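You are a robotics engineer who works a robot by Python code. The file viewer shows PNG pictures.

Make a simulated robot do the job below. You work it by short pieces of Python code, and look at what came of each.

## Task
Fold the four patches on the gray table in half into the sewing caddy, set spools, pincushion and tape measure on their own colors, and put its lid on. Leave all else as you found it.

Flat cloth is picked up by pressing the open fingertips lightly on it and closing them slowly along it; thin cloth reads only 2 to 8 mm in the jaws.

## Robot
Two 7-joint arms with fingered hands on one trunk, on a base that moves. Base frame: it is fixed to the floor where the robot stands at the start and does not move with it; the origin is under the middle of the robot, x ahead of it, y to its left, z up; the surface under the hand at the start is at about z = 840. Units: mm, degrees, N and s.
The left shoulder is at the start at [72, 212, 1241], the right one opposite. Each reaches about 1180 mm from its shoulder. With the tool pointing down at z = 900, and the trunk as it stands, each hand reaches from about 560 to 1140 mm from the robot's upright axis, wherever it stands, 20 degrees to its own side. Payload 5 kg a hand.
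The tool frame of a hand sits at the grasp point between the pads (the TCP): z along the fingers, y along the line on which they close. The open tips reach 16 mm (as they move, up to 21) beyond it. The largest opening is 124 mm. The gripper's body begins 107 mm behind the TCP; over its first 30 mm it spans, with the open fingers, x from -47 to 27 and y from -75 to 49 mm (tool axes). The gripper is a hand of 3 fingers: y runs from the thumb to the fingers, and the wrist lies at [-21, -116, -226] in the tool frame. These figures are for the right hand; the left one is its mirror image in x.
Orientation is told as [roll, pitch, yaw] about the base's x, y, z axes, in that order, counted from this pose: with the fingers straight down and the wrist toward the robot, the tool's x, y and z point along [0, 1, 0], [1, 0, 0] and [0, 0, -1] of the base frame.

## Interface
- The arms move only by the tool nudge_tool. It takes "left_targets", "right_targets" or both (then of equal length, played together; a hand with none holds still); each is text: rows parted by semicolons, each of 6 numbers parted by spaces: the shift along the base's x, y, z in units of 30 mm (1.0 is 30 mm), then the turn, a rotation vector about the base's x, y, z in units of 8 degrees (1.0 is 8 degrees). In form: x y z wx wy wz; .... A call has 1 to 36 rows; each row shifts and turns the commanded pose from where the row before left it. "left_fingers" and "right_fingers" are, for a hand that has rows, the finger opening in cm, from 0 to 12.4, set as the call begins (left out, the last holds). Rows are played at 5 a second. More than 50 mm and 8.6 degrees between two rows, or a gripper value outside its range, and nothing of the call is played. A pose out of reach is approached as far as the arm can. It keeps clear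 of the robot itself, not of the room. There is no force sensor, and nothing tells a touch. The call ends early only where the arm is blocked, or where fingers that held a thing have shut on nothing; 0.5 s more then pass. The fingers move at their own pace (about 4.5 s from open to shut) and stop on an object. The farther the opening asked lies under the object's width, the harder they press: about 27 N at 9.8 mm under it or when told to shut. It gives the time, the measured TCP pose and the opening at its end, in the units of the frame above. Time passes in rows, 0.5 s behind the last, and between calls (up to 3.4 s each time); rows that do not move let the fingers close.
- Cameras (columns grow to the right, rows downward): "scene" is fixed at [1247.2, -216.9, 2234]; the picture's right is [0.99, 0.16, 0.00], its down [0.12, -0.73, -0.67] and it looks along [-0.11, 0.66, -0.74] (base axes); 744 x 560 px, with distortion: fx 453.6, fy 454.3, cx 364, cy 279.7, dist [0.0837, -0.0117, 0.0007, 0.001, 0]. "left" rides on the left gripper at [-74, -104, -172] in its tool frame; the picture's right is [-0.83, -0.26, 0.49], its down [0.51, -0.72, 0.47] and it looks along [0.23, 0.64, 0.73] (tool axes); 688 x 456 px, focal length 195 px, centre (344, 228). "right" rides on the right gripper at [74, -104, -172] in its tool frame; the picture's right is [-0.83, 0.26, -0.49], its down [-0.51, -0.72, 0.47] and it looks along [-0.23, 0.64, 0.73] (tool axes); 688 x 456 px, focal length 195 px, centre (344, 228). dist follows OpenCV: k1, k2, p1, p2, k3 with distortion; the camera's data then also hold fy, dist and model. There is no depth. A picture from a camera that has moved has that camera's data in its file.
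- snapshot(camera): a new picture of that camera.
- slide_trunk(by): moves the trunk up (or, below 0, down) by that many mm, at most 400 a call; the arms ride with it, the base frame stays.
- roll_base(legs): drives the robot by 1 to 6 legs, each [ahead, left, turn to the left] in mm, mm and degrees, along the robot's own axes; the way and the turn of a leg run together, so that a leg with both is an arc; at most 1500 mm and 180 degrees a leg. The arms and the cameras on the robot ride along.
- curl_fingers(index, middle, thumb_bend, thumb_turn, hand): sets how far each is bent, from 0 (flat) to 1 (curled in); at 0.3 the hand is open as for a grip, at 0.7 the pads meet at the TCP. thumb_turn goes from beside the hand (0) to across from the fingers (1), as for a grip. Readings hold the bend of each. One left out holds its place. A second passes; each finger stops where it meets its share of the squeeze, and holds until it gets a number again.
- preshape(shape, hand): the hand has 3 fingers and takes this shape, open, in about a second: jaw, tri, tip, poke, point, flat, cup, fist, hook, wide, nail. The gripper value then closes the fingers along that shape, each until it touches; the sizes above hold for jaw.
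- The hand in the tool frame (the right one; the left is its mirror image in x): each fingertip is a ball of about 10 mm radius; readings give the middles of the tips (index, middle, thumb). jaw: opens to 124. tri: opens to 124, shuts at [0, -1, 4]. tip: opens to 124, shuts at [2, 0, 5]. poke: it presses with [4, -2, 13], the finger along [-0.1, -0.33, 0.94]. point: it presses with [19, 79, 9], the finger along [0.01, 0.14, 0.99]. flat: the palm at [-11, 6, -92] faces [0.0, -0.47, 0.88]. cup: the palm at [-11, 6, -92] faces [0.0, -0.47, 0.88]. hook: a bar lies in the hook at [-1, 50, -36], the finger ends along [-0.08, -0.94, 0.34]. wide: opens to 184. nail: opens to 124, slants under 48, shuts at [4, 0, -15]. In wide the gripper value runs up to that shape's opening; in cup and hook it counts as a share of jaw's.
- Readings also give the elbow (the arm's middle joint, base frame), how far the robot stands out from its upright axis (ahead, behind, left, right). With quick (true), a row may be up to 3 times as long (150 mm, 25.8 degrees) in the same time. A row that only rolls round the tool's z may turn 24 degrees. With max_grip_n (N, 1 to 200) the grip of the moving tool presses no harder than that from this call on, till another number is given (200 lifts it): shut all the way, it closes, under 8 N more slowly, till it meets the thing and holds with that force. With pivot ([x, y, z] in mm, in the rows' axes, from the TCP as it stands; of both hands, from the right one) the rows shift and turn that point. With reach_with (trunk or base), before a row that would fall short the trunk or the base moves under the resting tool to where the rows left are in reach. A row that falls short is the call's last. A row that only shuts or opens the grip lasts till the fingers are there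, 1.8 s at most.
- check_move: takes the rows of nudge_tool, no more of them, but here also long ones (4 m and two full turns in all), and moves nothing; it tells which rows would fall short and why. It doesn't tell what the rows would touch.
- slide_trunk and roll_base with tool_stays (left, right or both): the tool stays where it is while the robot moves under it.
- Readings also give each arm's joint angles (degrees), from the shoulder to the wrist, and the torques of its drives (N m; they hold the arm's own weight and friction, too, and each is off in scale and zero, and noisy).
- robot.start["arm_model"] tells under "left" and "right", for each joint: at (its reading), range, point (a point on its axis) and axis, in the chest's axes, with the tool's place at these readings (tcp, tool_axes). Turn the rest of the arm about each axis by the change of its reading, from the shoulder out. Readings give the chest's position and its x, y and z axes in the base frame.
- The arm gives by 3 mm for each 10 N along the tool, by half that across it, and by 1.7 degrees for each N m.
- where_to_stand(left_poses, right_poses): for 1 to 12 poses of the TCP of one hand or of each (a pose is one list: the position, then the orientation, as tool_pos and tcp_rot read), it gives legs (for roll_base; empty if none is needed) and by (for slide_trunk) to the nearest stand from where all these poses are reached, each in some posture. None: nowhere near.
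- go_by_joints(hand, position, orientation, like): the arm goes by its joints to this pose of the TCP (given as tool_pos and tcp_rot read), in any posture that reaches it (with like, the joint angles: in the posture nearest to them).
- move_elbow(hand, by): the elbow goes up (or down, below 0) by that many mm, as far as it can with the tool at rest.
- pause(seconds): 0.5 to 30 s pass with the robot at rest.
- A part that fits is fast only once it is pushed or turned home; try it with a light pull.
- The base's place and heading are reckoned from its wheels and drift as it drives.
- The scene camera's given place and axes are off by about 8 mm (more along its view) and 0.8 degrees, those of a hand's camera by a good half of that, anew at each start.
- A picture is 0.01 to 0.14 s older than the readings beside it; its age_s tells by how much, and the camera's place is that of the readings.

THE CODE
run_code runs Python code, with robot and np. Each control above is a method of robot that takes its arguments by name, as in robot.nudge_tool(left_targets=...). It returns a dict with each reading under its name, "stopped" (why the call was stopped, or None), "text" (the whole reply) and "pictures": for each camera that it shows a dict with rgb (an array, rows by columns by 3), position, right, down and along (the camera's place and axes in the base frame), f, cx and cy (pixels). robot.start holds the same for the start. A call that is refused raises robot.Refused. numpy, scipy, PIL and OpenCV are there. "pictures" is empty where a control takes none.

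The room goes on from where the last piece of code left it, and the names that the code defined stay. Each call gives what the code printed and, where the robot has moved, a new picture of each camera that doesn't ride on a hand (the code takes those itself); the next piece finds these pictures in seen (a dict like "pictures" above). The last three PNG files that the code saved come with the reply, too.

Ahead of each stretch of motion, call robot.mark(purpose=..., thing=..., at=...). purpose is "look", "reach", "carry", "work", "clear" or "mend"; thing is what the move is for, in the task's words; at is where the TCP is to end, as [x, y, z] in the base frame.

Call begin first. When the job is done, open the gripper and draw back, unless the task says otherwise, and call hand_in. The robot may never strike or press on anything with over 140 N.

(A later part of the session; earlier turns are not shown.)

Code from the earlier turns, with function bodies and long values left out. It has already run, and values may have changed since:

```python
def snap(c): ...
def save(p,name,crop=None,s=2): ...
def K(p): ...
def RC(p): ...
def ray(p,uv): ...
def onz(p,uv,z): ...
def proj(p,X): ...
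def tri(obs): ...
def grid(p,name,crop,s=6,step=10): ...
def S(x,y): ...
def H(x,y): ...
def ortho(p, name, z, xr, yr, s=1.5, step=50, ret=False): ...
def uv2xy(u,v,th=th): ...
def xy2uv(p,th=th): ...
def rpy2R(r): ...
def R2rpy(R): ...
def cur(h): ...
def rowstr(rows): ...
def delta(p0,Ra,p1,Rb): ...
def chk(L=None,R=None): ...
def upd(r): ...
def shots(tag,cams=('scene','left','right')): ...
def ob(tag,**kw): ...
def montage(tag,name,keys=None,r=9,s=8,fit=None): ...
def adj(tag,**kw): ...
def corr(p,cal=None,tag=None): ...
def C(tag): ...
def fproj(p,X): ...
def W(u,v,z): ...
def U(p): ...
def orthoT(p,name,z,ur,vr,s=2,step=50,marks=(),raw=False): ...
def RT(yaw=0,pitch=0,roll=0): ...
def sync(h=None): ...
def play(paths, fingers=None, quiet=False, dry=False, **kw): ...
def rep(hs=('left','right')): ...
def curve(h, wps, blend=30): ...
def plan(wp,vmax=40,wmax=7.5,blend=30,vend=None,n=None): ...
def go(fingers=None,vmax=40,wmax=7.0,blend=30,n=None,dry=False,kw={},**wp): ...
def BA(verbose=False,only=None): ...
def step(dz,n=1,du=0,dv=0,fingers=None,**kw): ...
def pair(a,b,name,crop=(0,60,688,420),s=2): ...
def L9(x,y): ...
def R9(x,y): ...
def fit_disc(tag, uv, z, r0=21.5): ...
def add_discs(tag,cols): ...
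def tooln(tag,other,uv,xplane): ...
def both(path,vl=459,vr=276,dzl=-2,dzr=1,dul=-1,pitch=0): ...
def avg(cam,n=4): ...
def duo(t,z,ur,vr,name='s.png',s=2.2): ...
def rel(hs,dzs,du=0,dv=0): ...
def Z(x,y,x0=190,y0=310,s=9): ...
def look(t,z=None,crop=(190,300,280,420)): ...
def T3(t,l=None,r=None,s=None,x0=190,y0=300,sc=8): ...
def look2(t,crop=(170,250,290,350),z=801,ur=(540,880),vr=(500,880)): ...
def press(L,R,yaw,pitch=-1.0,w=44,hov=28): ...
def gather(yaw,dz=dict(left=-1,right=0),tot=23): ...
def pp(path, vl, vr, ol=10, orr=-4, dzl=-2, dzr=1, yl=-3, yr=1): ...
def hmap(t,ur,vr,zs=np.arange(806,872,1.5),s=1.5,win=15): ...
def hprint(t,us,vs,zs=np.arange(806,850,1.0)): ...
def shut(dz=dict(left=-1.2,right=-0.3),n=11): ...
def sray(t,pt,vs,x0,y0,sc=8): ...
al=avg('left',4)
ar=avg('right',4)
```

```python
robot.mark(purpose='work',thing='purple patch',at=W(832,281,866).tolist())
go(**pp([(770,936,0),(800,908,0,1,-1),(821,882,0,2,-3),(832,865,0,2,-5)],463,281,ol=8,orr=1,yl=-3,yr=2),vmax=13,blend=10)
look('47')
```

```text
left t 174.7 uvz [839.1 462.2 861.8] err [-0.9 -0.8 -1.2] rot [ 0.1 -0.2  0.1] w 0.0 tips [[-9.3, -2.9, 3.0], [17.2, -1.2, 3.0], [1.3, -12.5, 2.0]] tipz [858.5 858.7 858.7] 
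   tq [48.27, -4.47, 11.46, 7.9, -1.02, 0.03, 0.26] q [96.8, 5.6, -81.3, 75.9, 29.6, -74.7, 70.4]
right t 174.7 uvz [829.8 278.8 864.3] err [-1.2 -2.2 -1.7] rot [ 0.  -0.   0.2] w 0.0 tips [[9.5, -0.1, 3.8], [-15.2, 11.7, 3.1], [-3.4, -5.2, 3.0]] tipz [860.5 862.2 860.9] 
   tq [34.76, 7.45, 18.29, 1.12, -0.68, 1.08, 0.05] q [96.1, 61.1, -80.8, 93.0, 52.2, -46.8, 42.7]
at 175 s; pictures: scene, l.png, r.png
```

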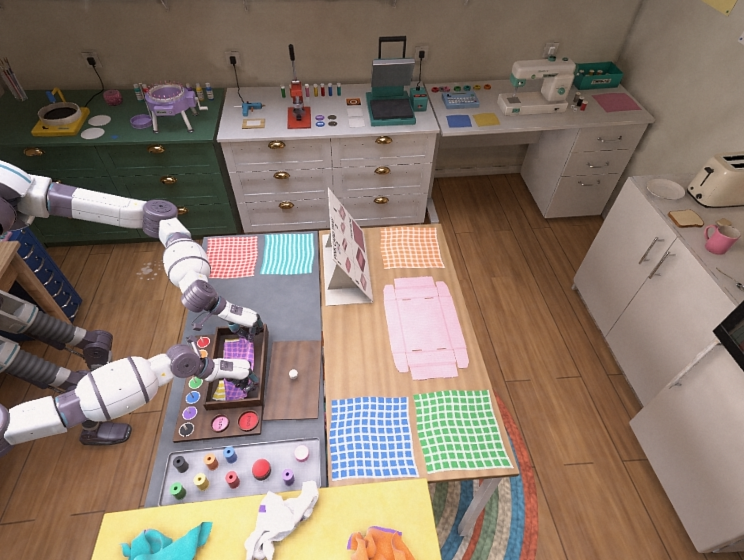

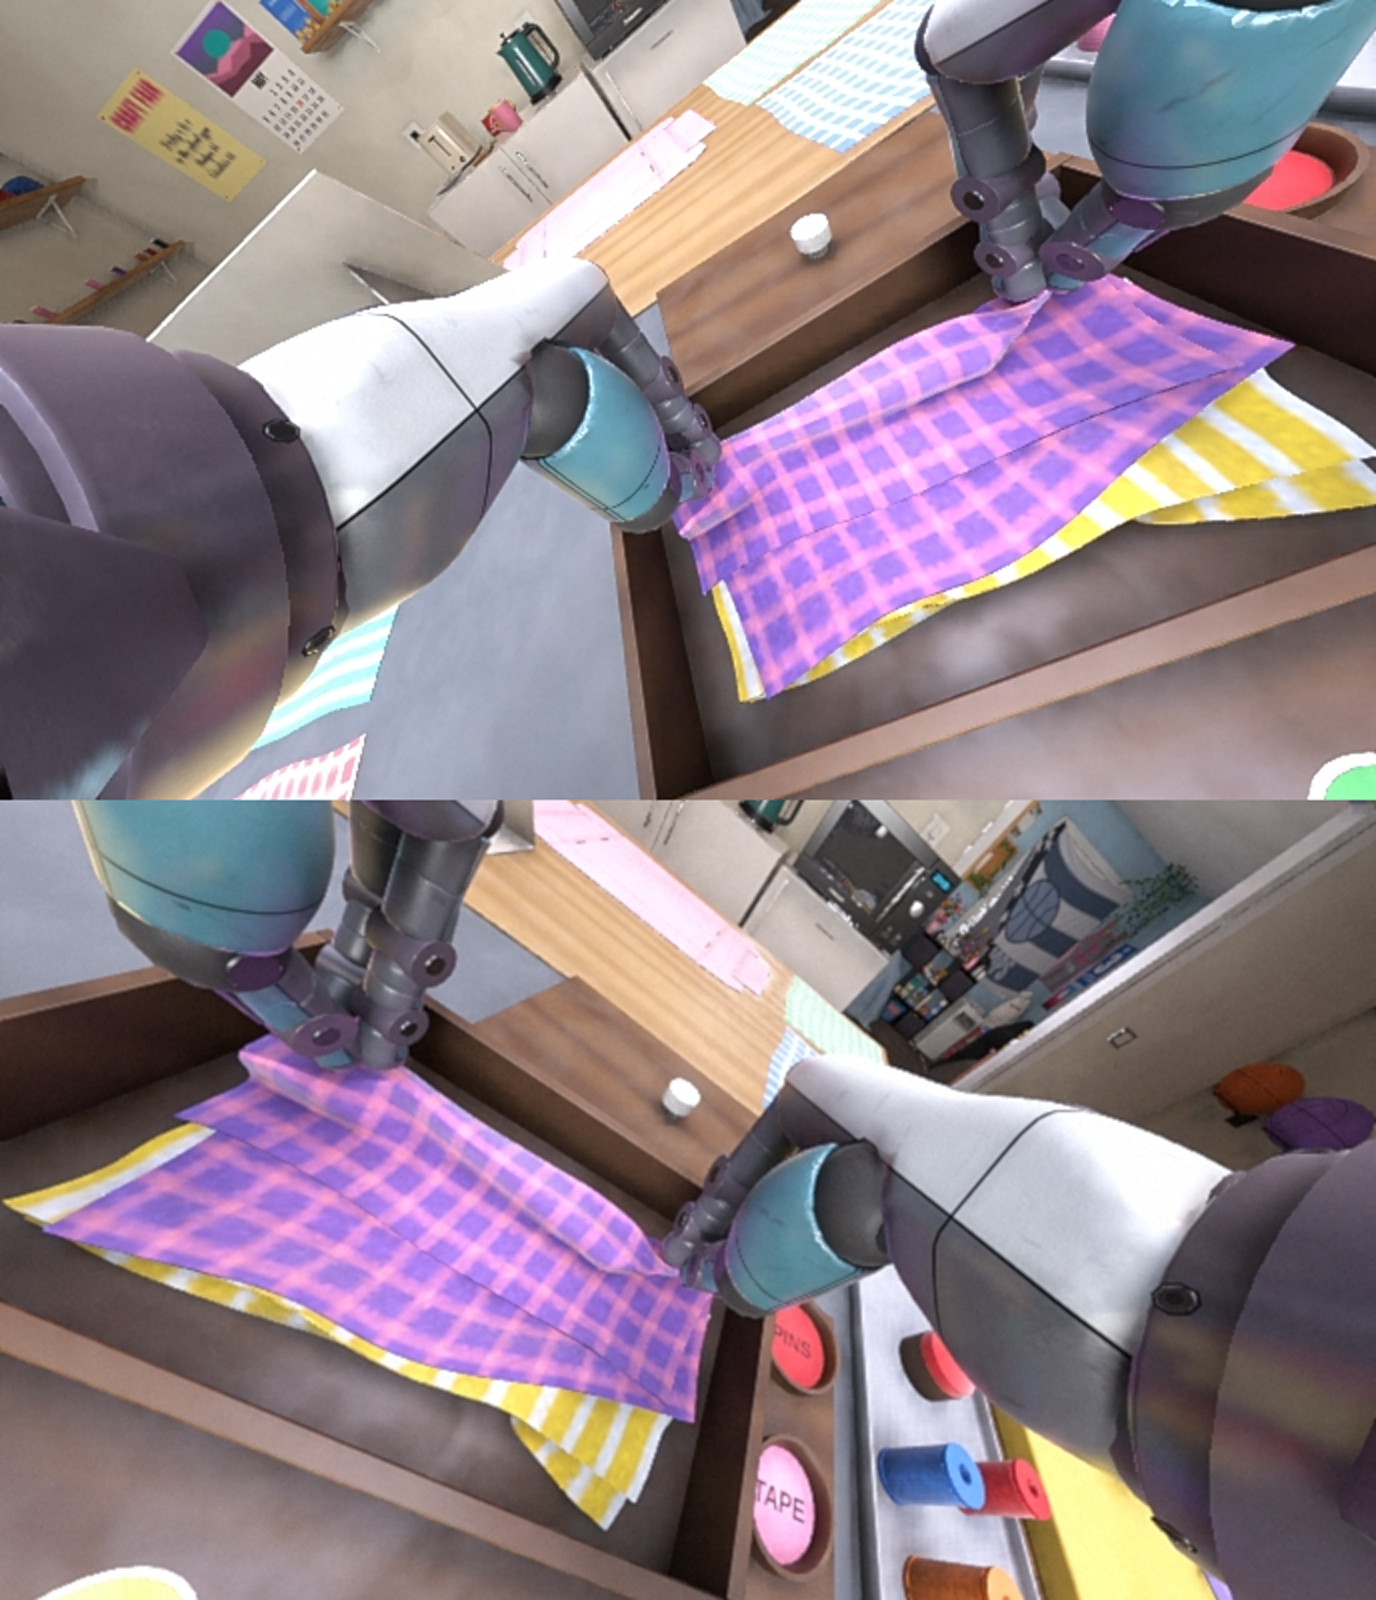

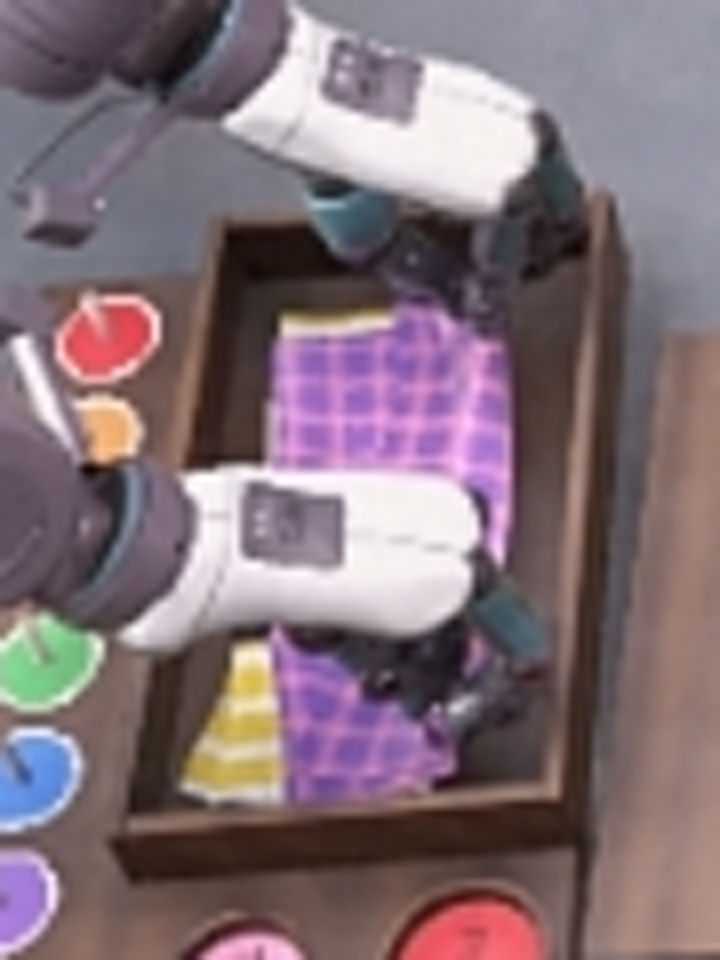

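```python
duo('47',832,(700,900),(210,530),s=2.2)
al=avg('left',4);ar=avg('right',4)
save(al,'l.png',(320,160,688,400),4)
save(ar,'r.png',(0,140,370,400),4)
print('NL',T3('47',l=(704,594),r=(176,1116)))
print('FL',T3('47',l=(768,697),r=(45,1231)))
print('NR',T3('47',l=(1295,345),r=(695,1421)))
hprint('47',range(850,730,-10),range(480,250,-25),zs=np.arange(812,865,1.0))
```

```text
NL (array([783.9, 493.5, 823.9]), [[-0.1, -0.2], [-0.3, 0.2]])
FL (array([734.4, 475.5, 827. ]), [[-0.0, -0.1], [-0.1, 0.1]])
NR (array([766.4, 243.1, 833.6]), [[-0.9, -0.9], [-0.4, 0.8]])
       480  455  430  405  380  355  330  305  280  255
 850:    .  831  842  840  840  840  837  837    .    .
 840:  814  839  853  849  847  848  848  849    .    .
 830:    .  845  864  863  851  847  863  849    .  818
 820:  841  850  832  828  825  851  823  847  841  837
 810:  854  823  825  825  826  830  827  826  834  839
 800:  827  825  825  825  826  826  827  827  829  836
 790:  858  825  825  825  826  826  829  828  830  835
 780:  825  825  824  824  827  828  830  832  835  836
 770:  826  825  824  824  825  826  836  833    .  838
 760:  825  828  829  830  829  830  837  837  831  830
 750:  826  831  833  835  833  835  840  836  830  829
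 740:  829  832  829  831  837  839  840  834  828  828
at 175 s; pictures: s.png, l.png, r.png
```

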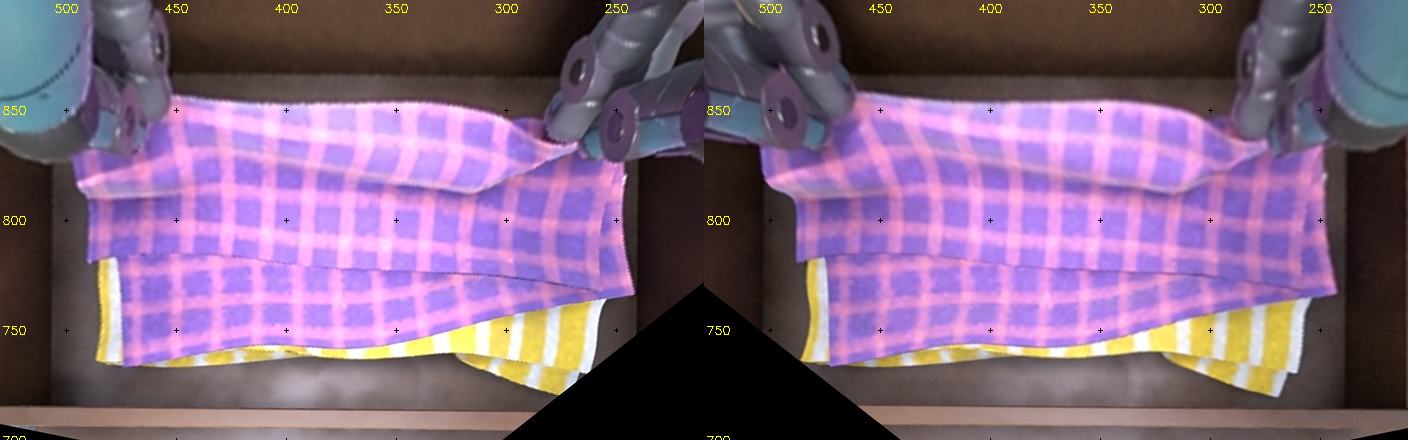

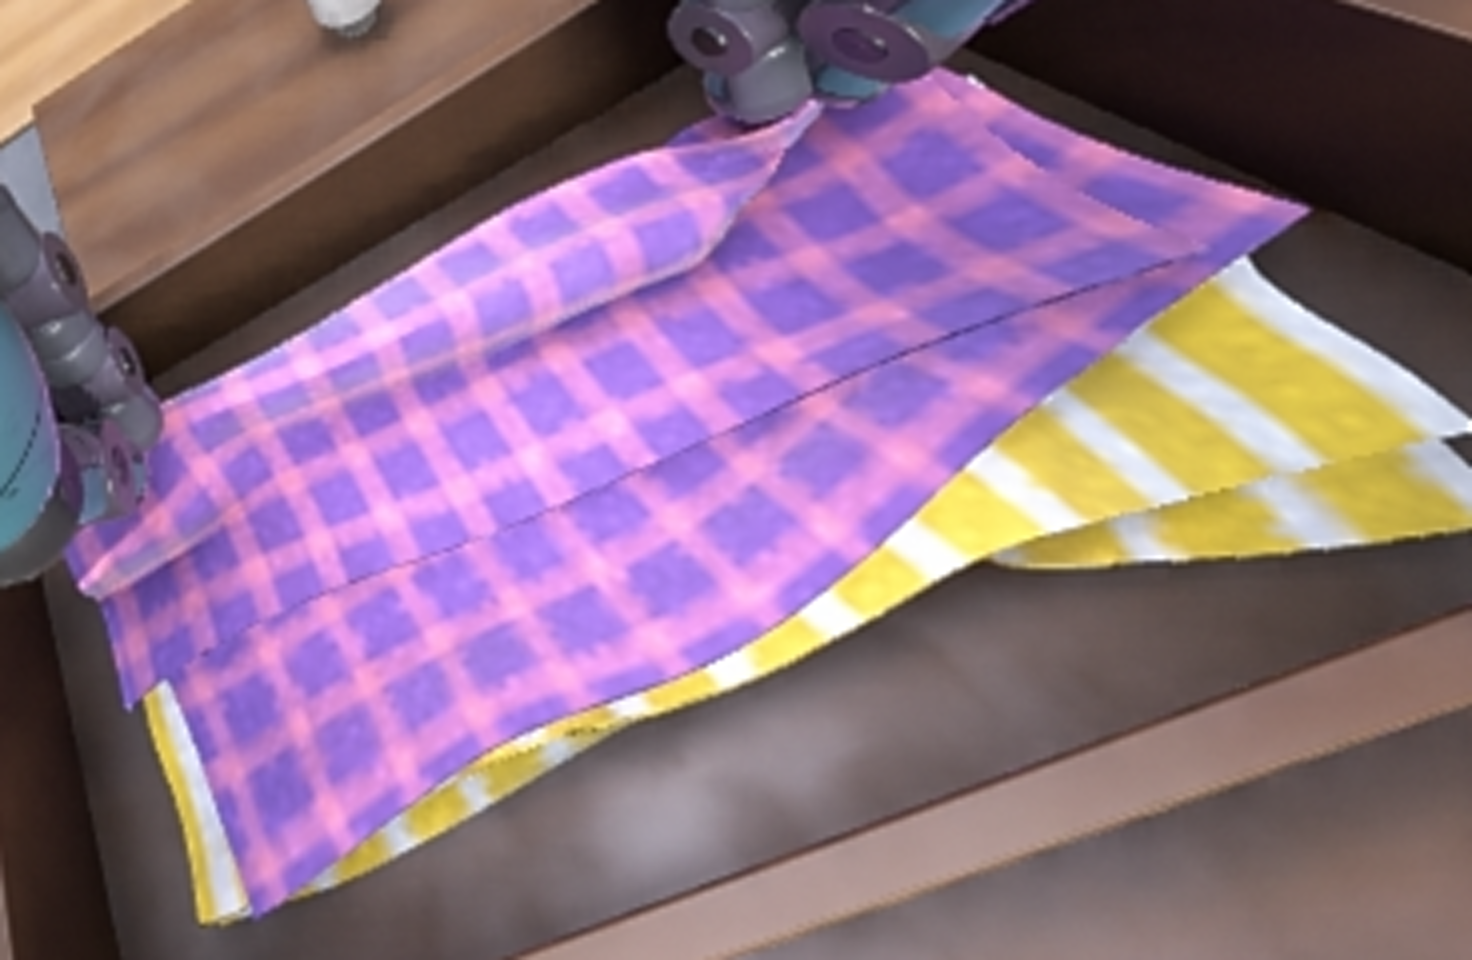

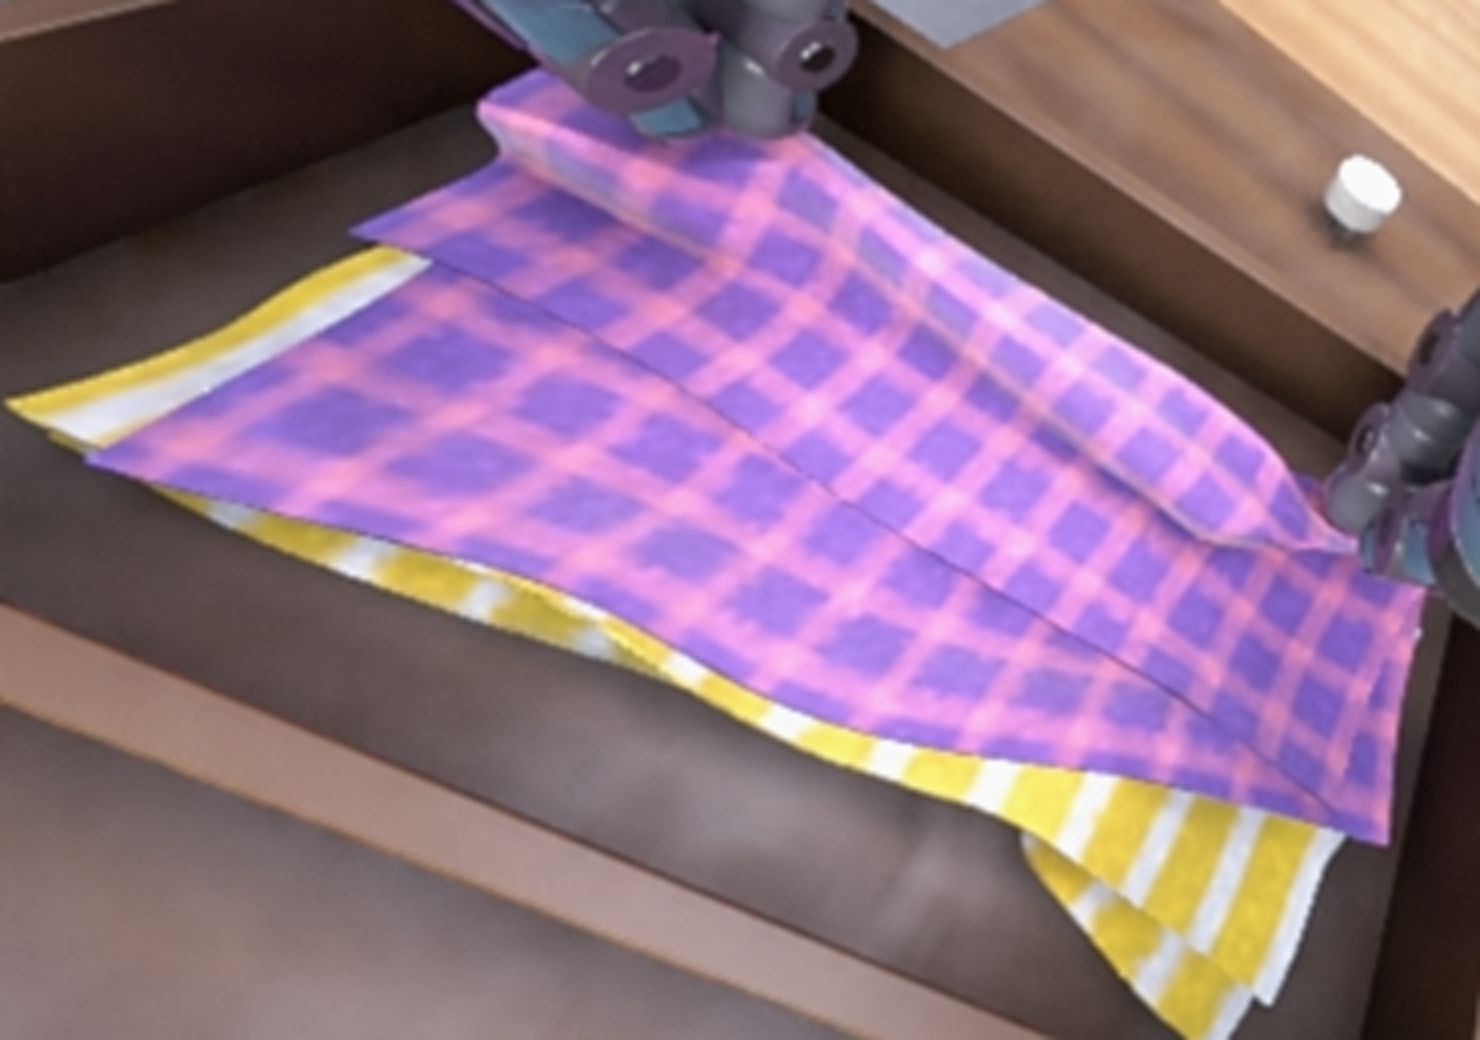

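```python
robot.mark(purpose='mend',thing='purple patch',at=W(731,281,953).tolist())
def PL(L,ol=8,v=463,y=-3): return [(W(p[0]+ol,v+(p[3] if len(p)>3 else 0),p[1]),RT(y,p[2] if len(p)>2 else 0)) for p in L]
def PR(L,orr=1,v=281,y=2): return [(W(p[0]+orr,v+(p[3] if len(p)>3 else 0),p[1]),RT(y,p[2] if len(p)>2 else 0)) for p in L]
go(left=PL([(812,902,-2),(785,937),(736,940)]),right=PR([(812,908,-2),(782,950),(730,955)]),vmax=15,blend=14)
look('48');duo('48',832,(680,900),(210,530),s=2.2)
```

```text
left t 177.5 uvz [742.8 462.5 938.9] err [-1.2 -0.5 -1.1] rot [ 0.  -0.1  0.1] w 0.0 tips [[-9.3, -2.9, 3.0], [17.2, -1.2, 3.0], [1.3, -12.5, 2.0]] tipz [935.9 935.9 936.9] 
   tq [45.67, -4.41, 12.89, 6.52, -0.9, -0.01, 0.14] q [99.9, 8.7, -78.2, 91.9, 37.0, -89.6, 74.1]
right t 177.5 uvz [729.9 279.6 952.9] err [-1.1 -1.4 -2.1] rot [0.1 0.1 0.1] w 0.0 tips [[9.5, -0.1, 3.8], [-15.2, 11.7, 3.1], [-3.4, -5.2, 3.0]] tipz [949.1 949.8 949.9] 
   tq [29.82, 6.08, 19.16, 0.45, -0.63, 0.86, 0.01] q [102.9, 71.2, -80.3, 109.2, 60.2, -58.8, 43.2]
at 178 s; pictures: scene, l.png, r.png, s.png
```

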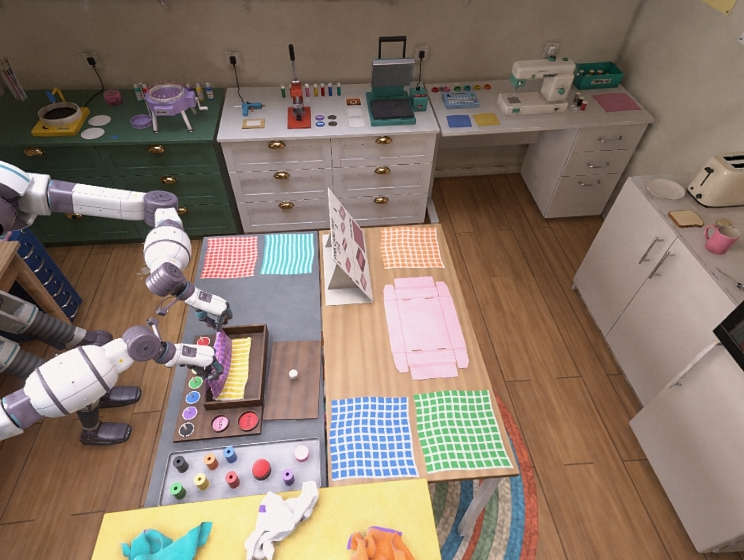

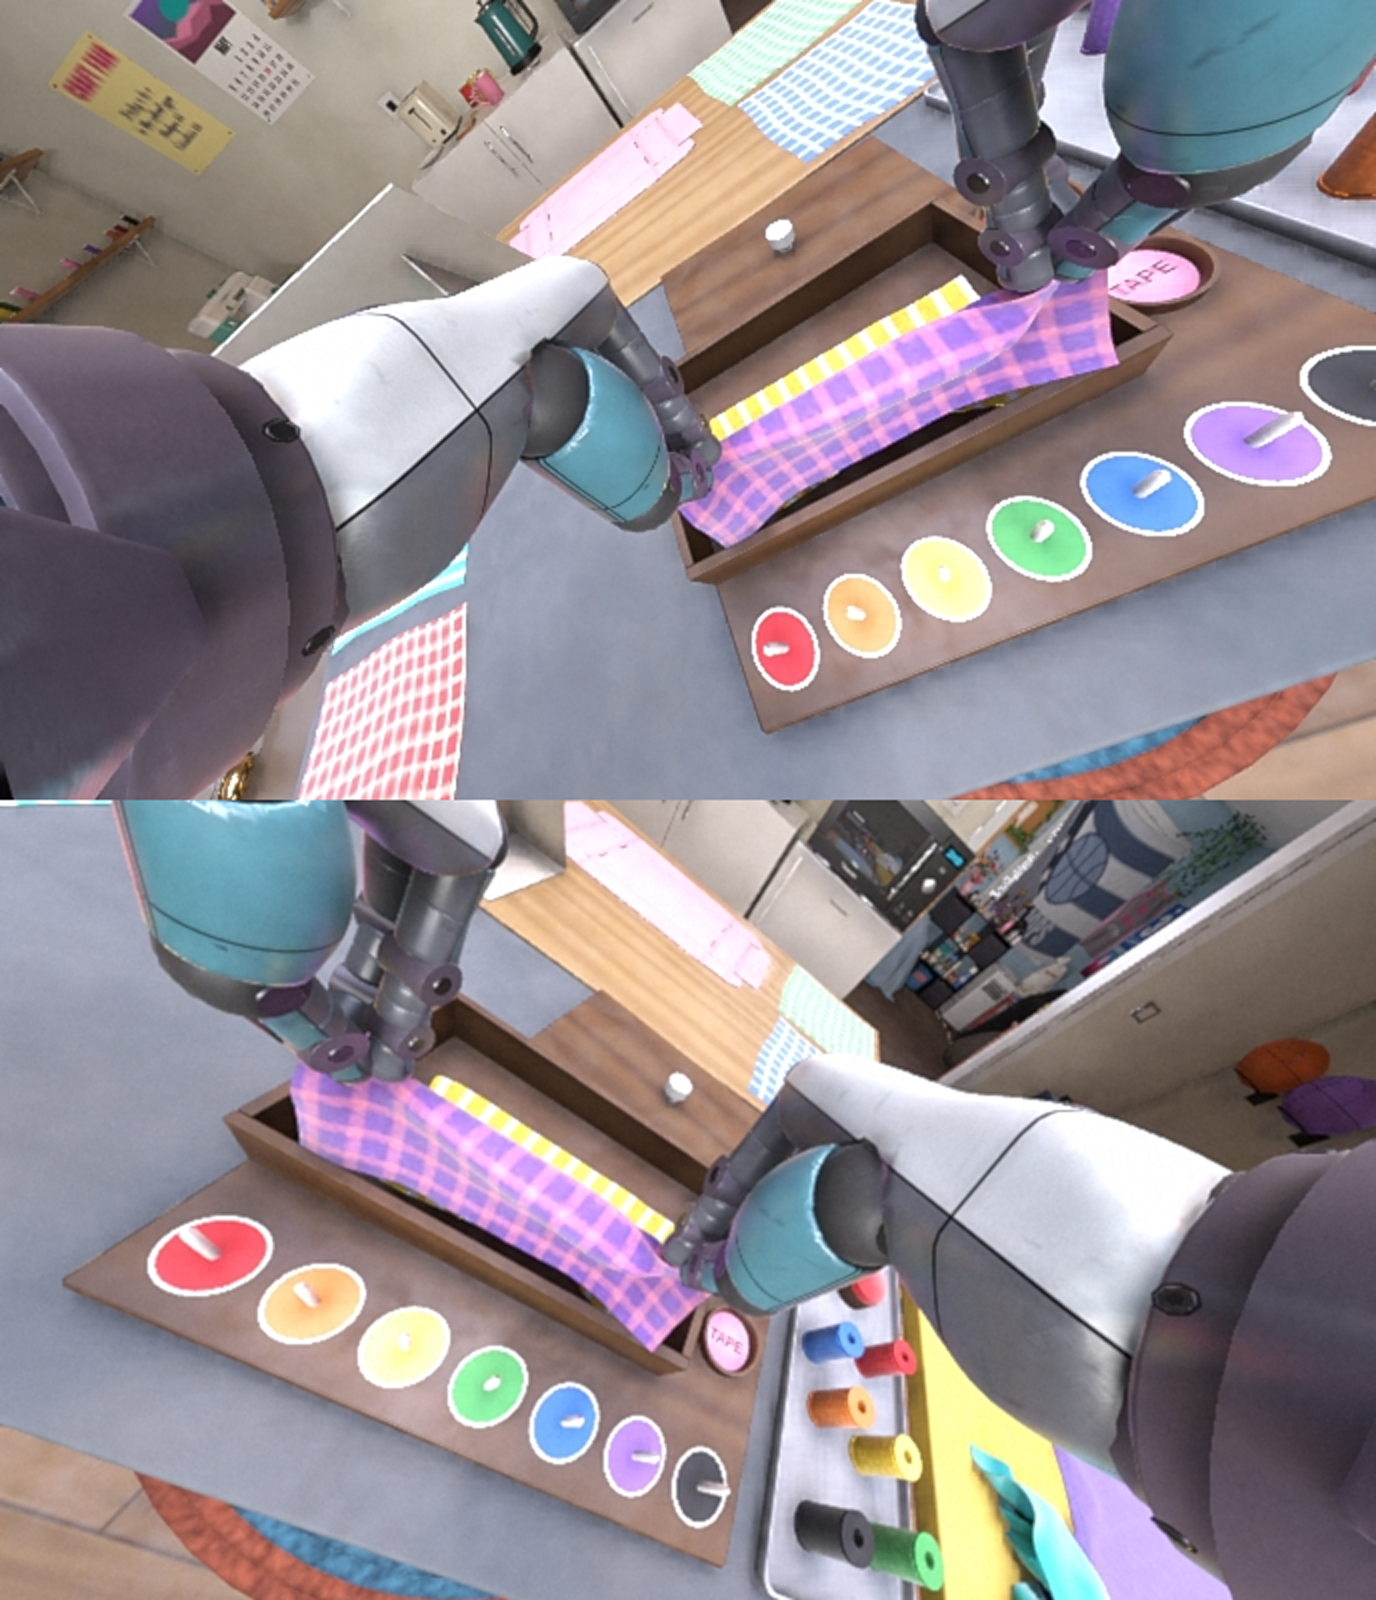

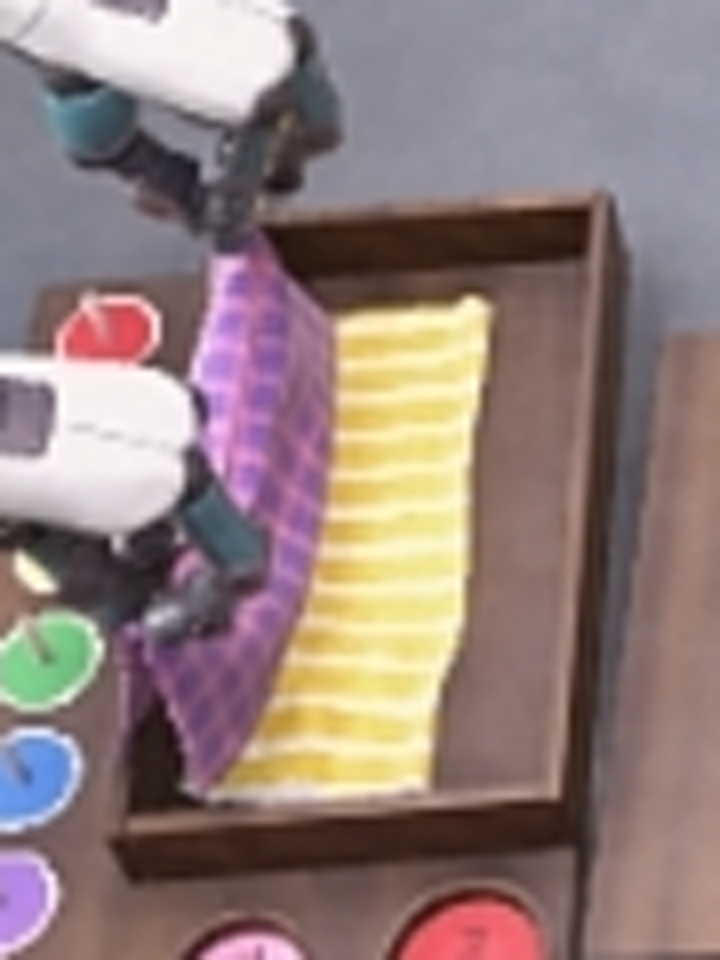

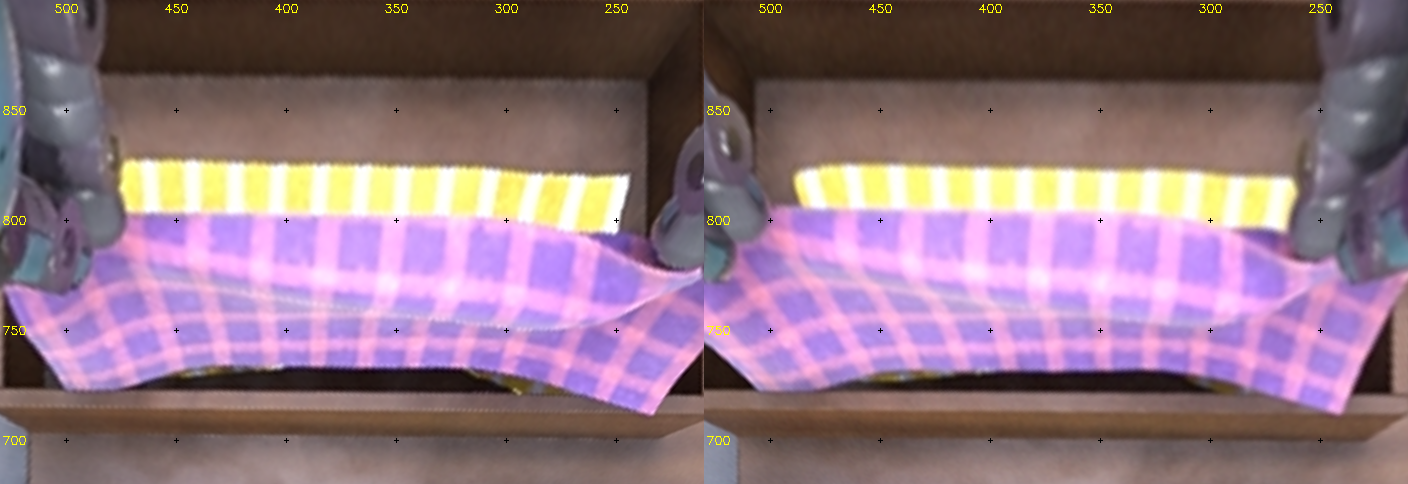

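```python
al=avg('left',4);ar=avg('right',4)
save(al,'l.png',(330,170,570,330),6)
save(ar,'r.png',(130,160,370,330),6)
print('NR',T3('48',l=(1118,361),r=(653,1351)))
print('NL',T3('48',l=(724,547),r=(300,1142)))
print(sray('48',(203,793),(240,250),190,300))
```

```text
NR (array([702.8, 252.7, 866.7]), [[0.3, 0.3], [0.2, -0.3]])
NL (array([715.8, 492.1, 857. ]), [[0.1, 0.4], [0.4, -0.3]])
[[738.1, 240.0, 847.7], [732.5, 250.0, 829.3]]
at 178 s; pictures: l.png, r.png
```

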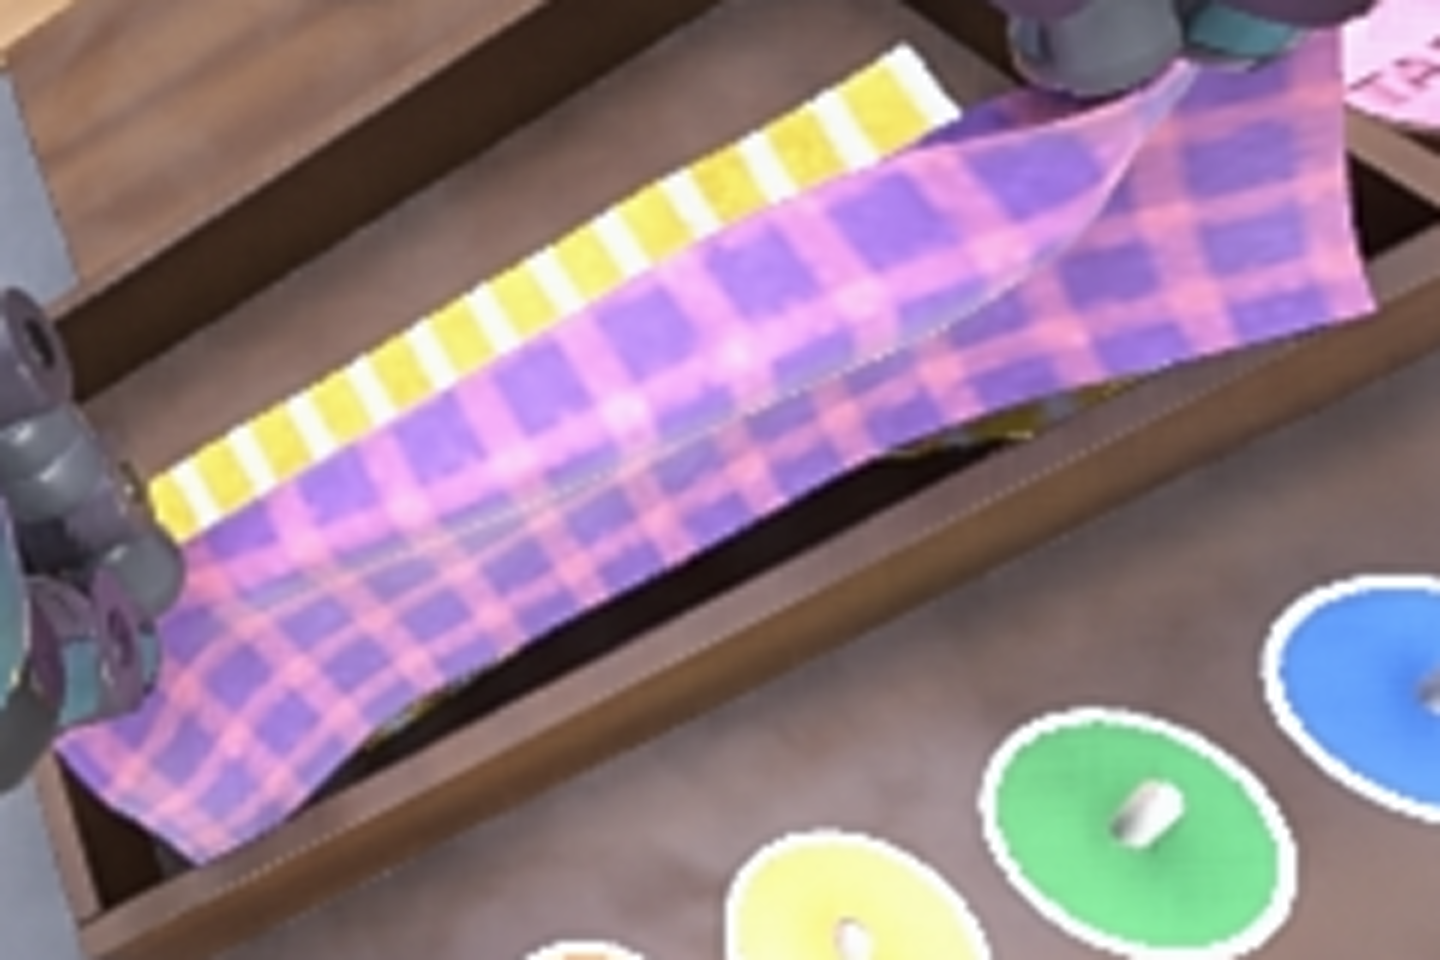

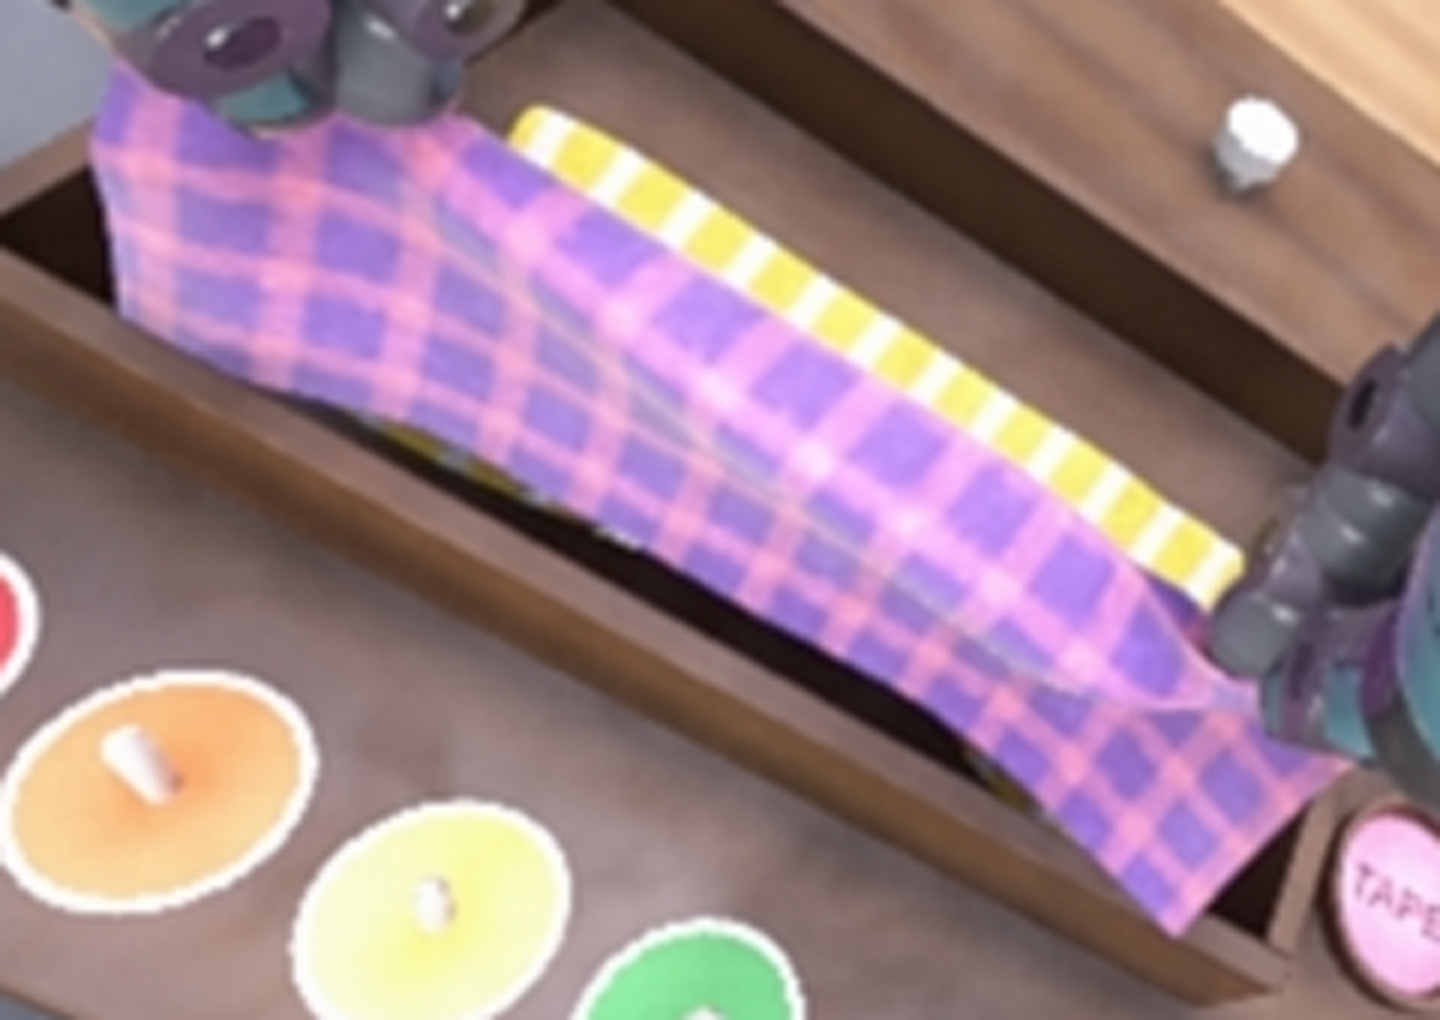

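```python
robot.mark(purpose='work',thing='purple patch',at=W(825,281,863).tolist())
go(left=PL([(745,934),(749,910),(775,907),(797,892,-1),(812,873,-3),(819,860,-4)]),right=PR([(745,946),(753,914),(779,911),(802,896,-1),(817,876,-3),(824,863,-4)]),vmax=11,blend=6)
look('49');duo('49',832,(700,900),(210,530),s=2.2)
```

```text
left t 181.6 uvz [825.6 462.2 859.4] err [-1.4 -0.8 -0.6] rot [-0.1 -0.2  0.1] w 0.0 tips [[-9.3, -2.9, 3.0], [17.2, -1.2, 3.0], [1.5, -13.4, 1.7]] tipz [856.2 856.3 856.7] 
   tq [47.89, -5.52, 11.45, 7.87, -1.0, 0.13, 0.08] q [96.5, 6.1, -81.4, 77.6, 30.1, -75.8, 70.9]
right t 181.6 uvz [823.7 279.1 861.5] err [-1.3 -1.9 -1.5] rot [-0.1 -0.2  0.1] w 0.0 tips [[9.5, -0.1, 3.8], [-15.2, 11.7, 3.1], [-3.4, -5.2, 3.0]] tipz [857.7 859.3 858.1] 
   tq [34.71, 8.79, 17.69, 1.97, -0.76, 1.21, 0.13] q [96.3, 61.3, -81.3, 93.5, 52.3, -47.4, 42.9]
at 182 s; pictures: scene, l.png, r.png, s.png
```

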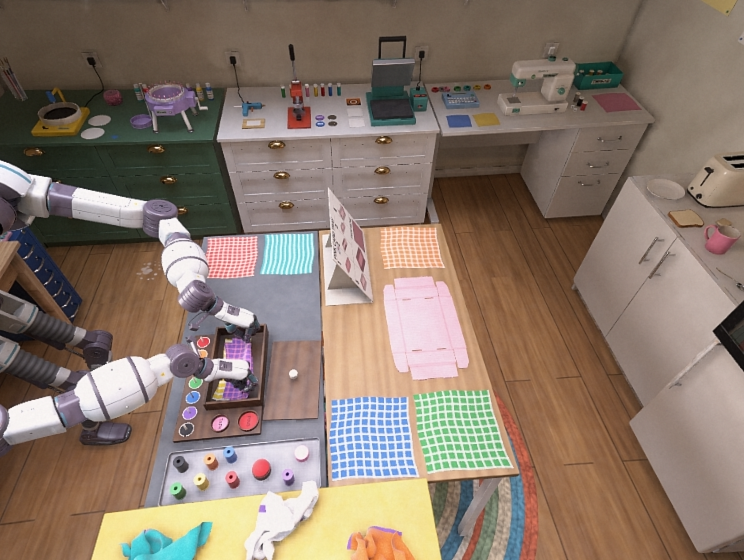

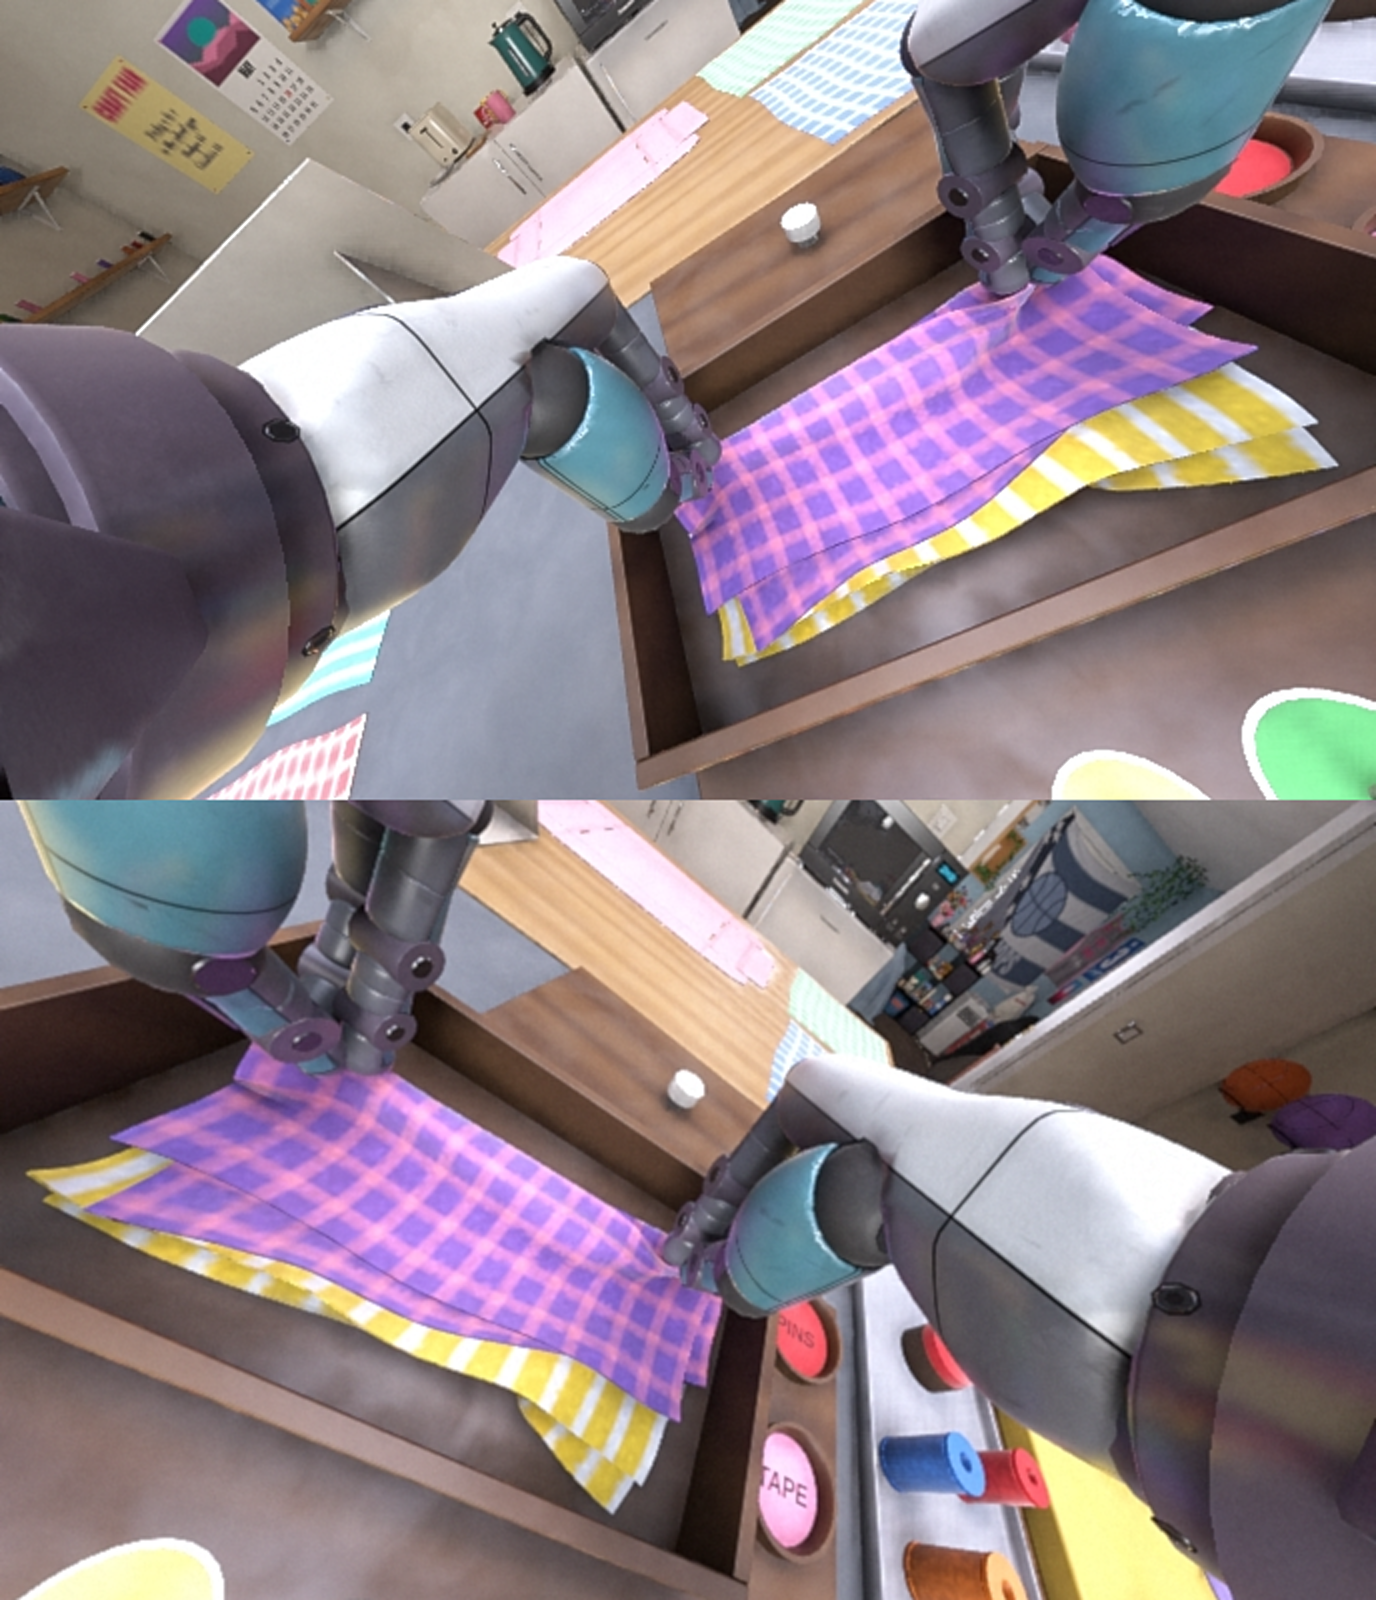

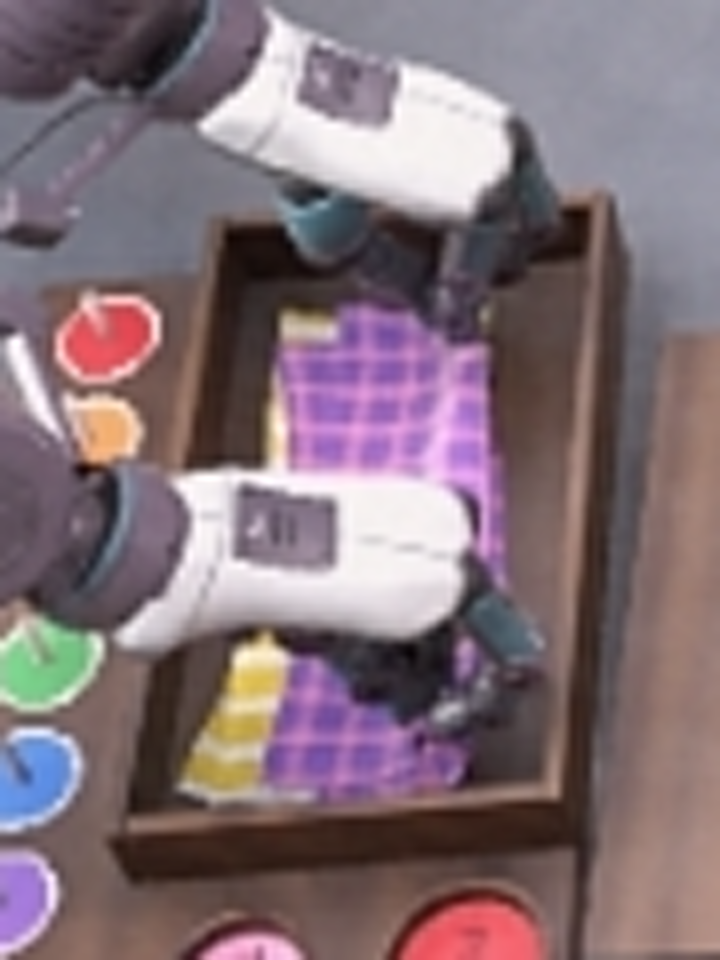

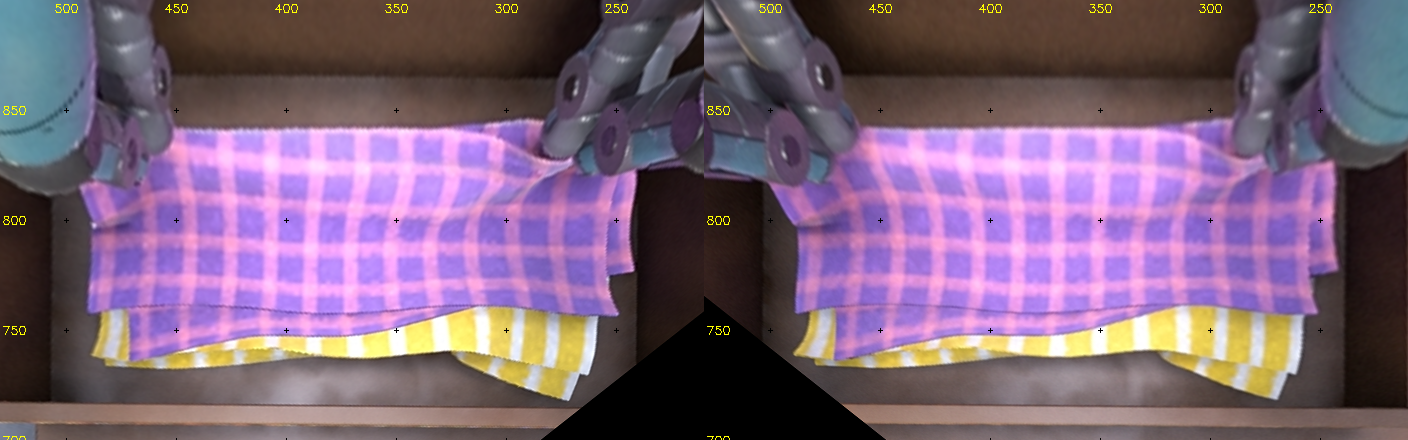

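```python
robot.mark(purpose='mend',thing='purple patch',at=W(714,281,957).tolist())
go(left=PL([(785,897,-1),(755,928),(734,940)]),right=PR([(790,903,-1),(755,950),(713,957)]),vmax=16,blend=14)
look('50');duo('50',832,(680,900),(210,530),s=2.2)
```

```text
left t 184.4 uvz [740.6 462.3 939.2] err [-1.4 -0.7 -0.8] rot [0.2 0.  0. ] w 0.0 tips [[-9.3, -2.9, 3.0], [17.2, -1.2, 3.0], [1.5, -13.4, 1.7]] tipz [936.2 936.3 937.5] 
   tq [45.11, -3.7, 11.92, 6.88, -1.12, -0.08, 0.14] q [99.9, 8.7, -78.5, 92.0, 37.2, -89.8, 74.1]
right t 184.4 uvz [712.9 279.6 954.6] err [-1.1 -1.4 -2.4] rot [ 0.1  0.1 -0. ] w 0.0 tips [[9.5, -0.1, 3.8], [-15.2, 11.7, 3.1], [-3.4, -5.2, 3.0]] tipz [950.8 951.5 951.6] 
   tq [29.73, 6.33, 18.49, -0.33, -0.71, 0.78, -0.07] q [101.4, 72.8, -78.9, 111.7, 59.6, -59.4, 44.1]
at 185 s; pictures: scene, l.png, r.png, s.png
```

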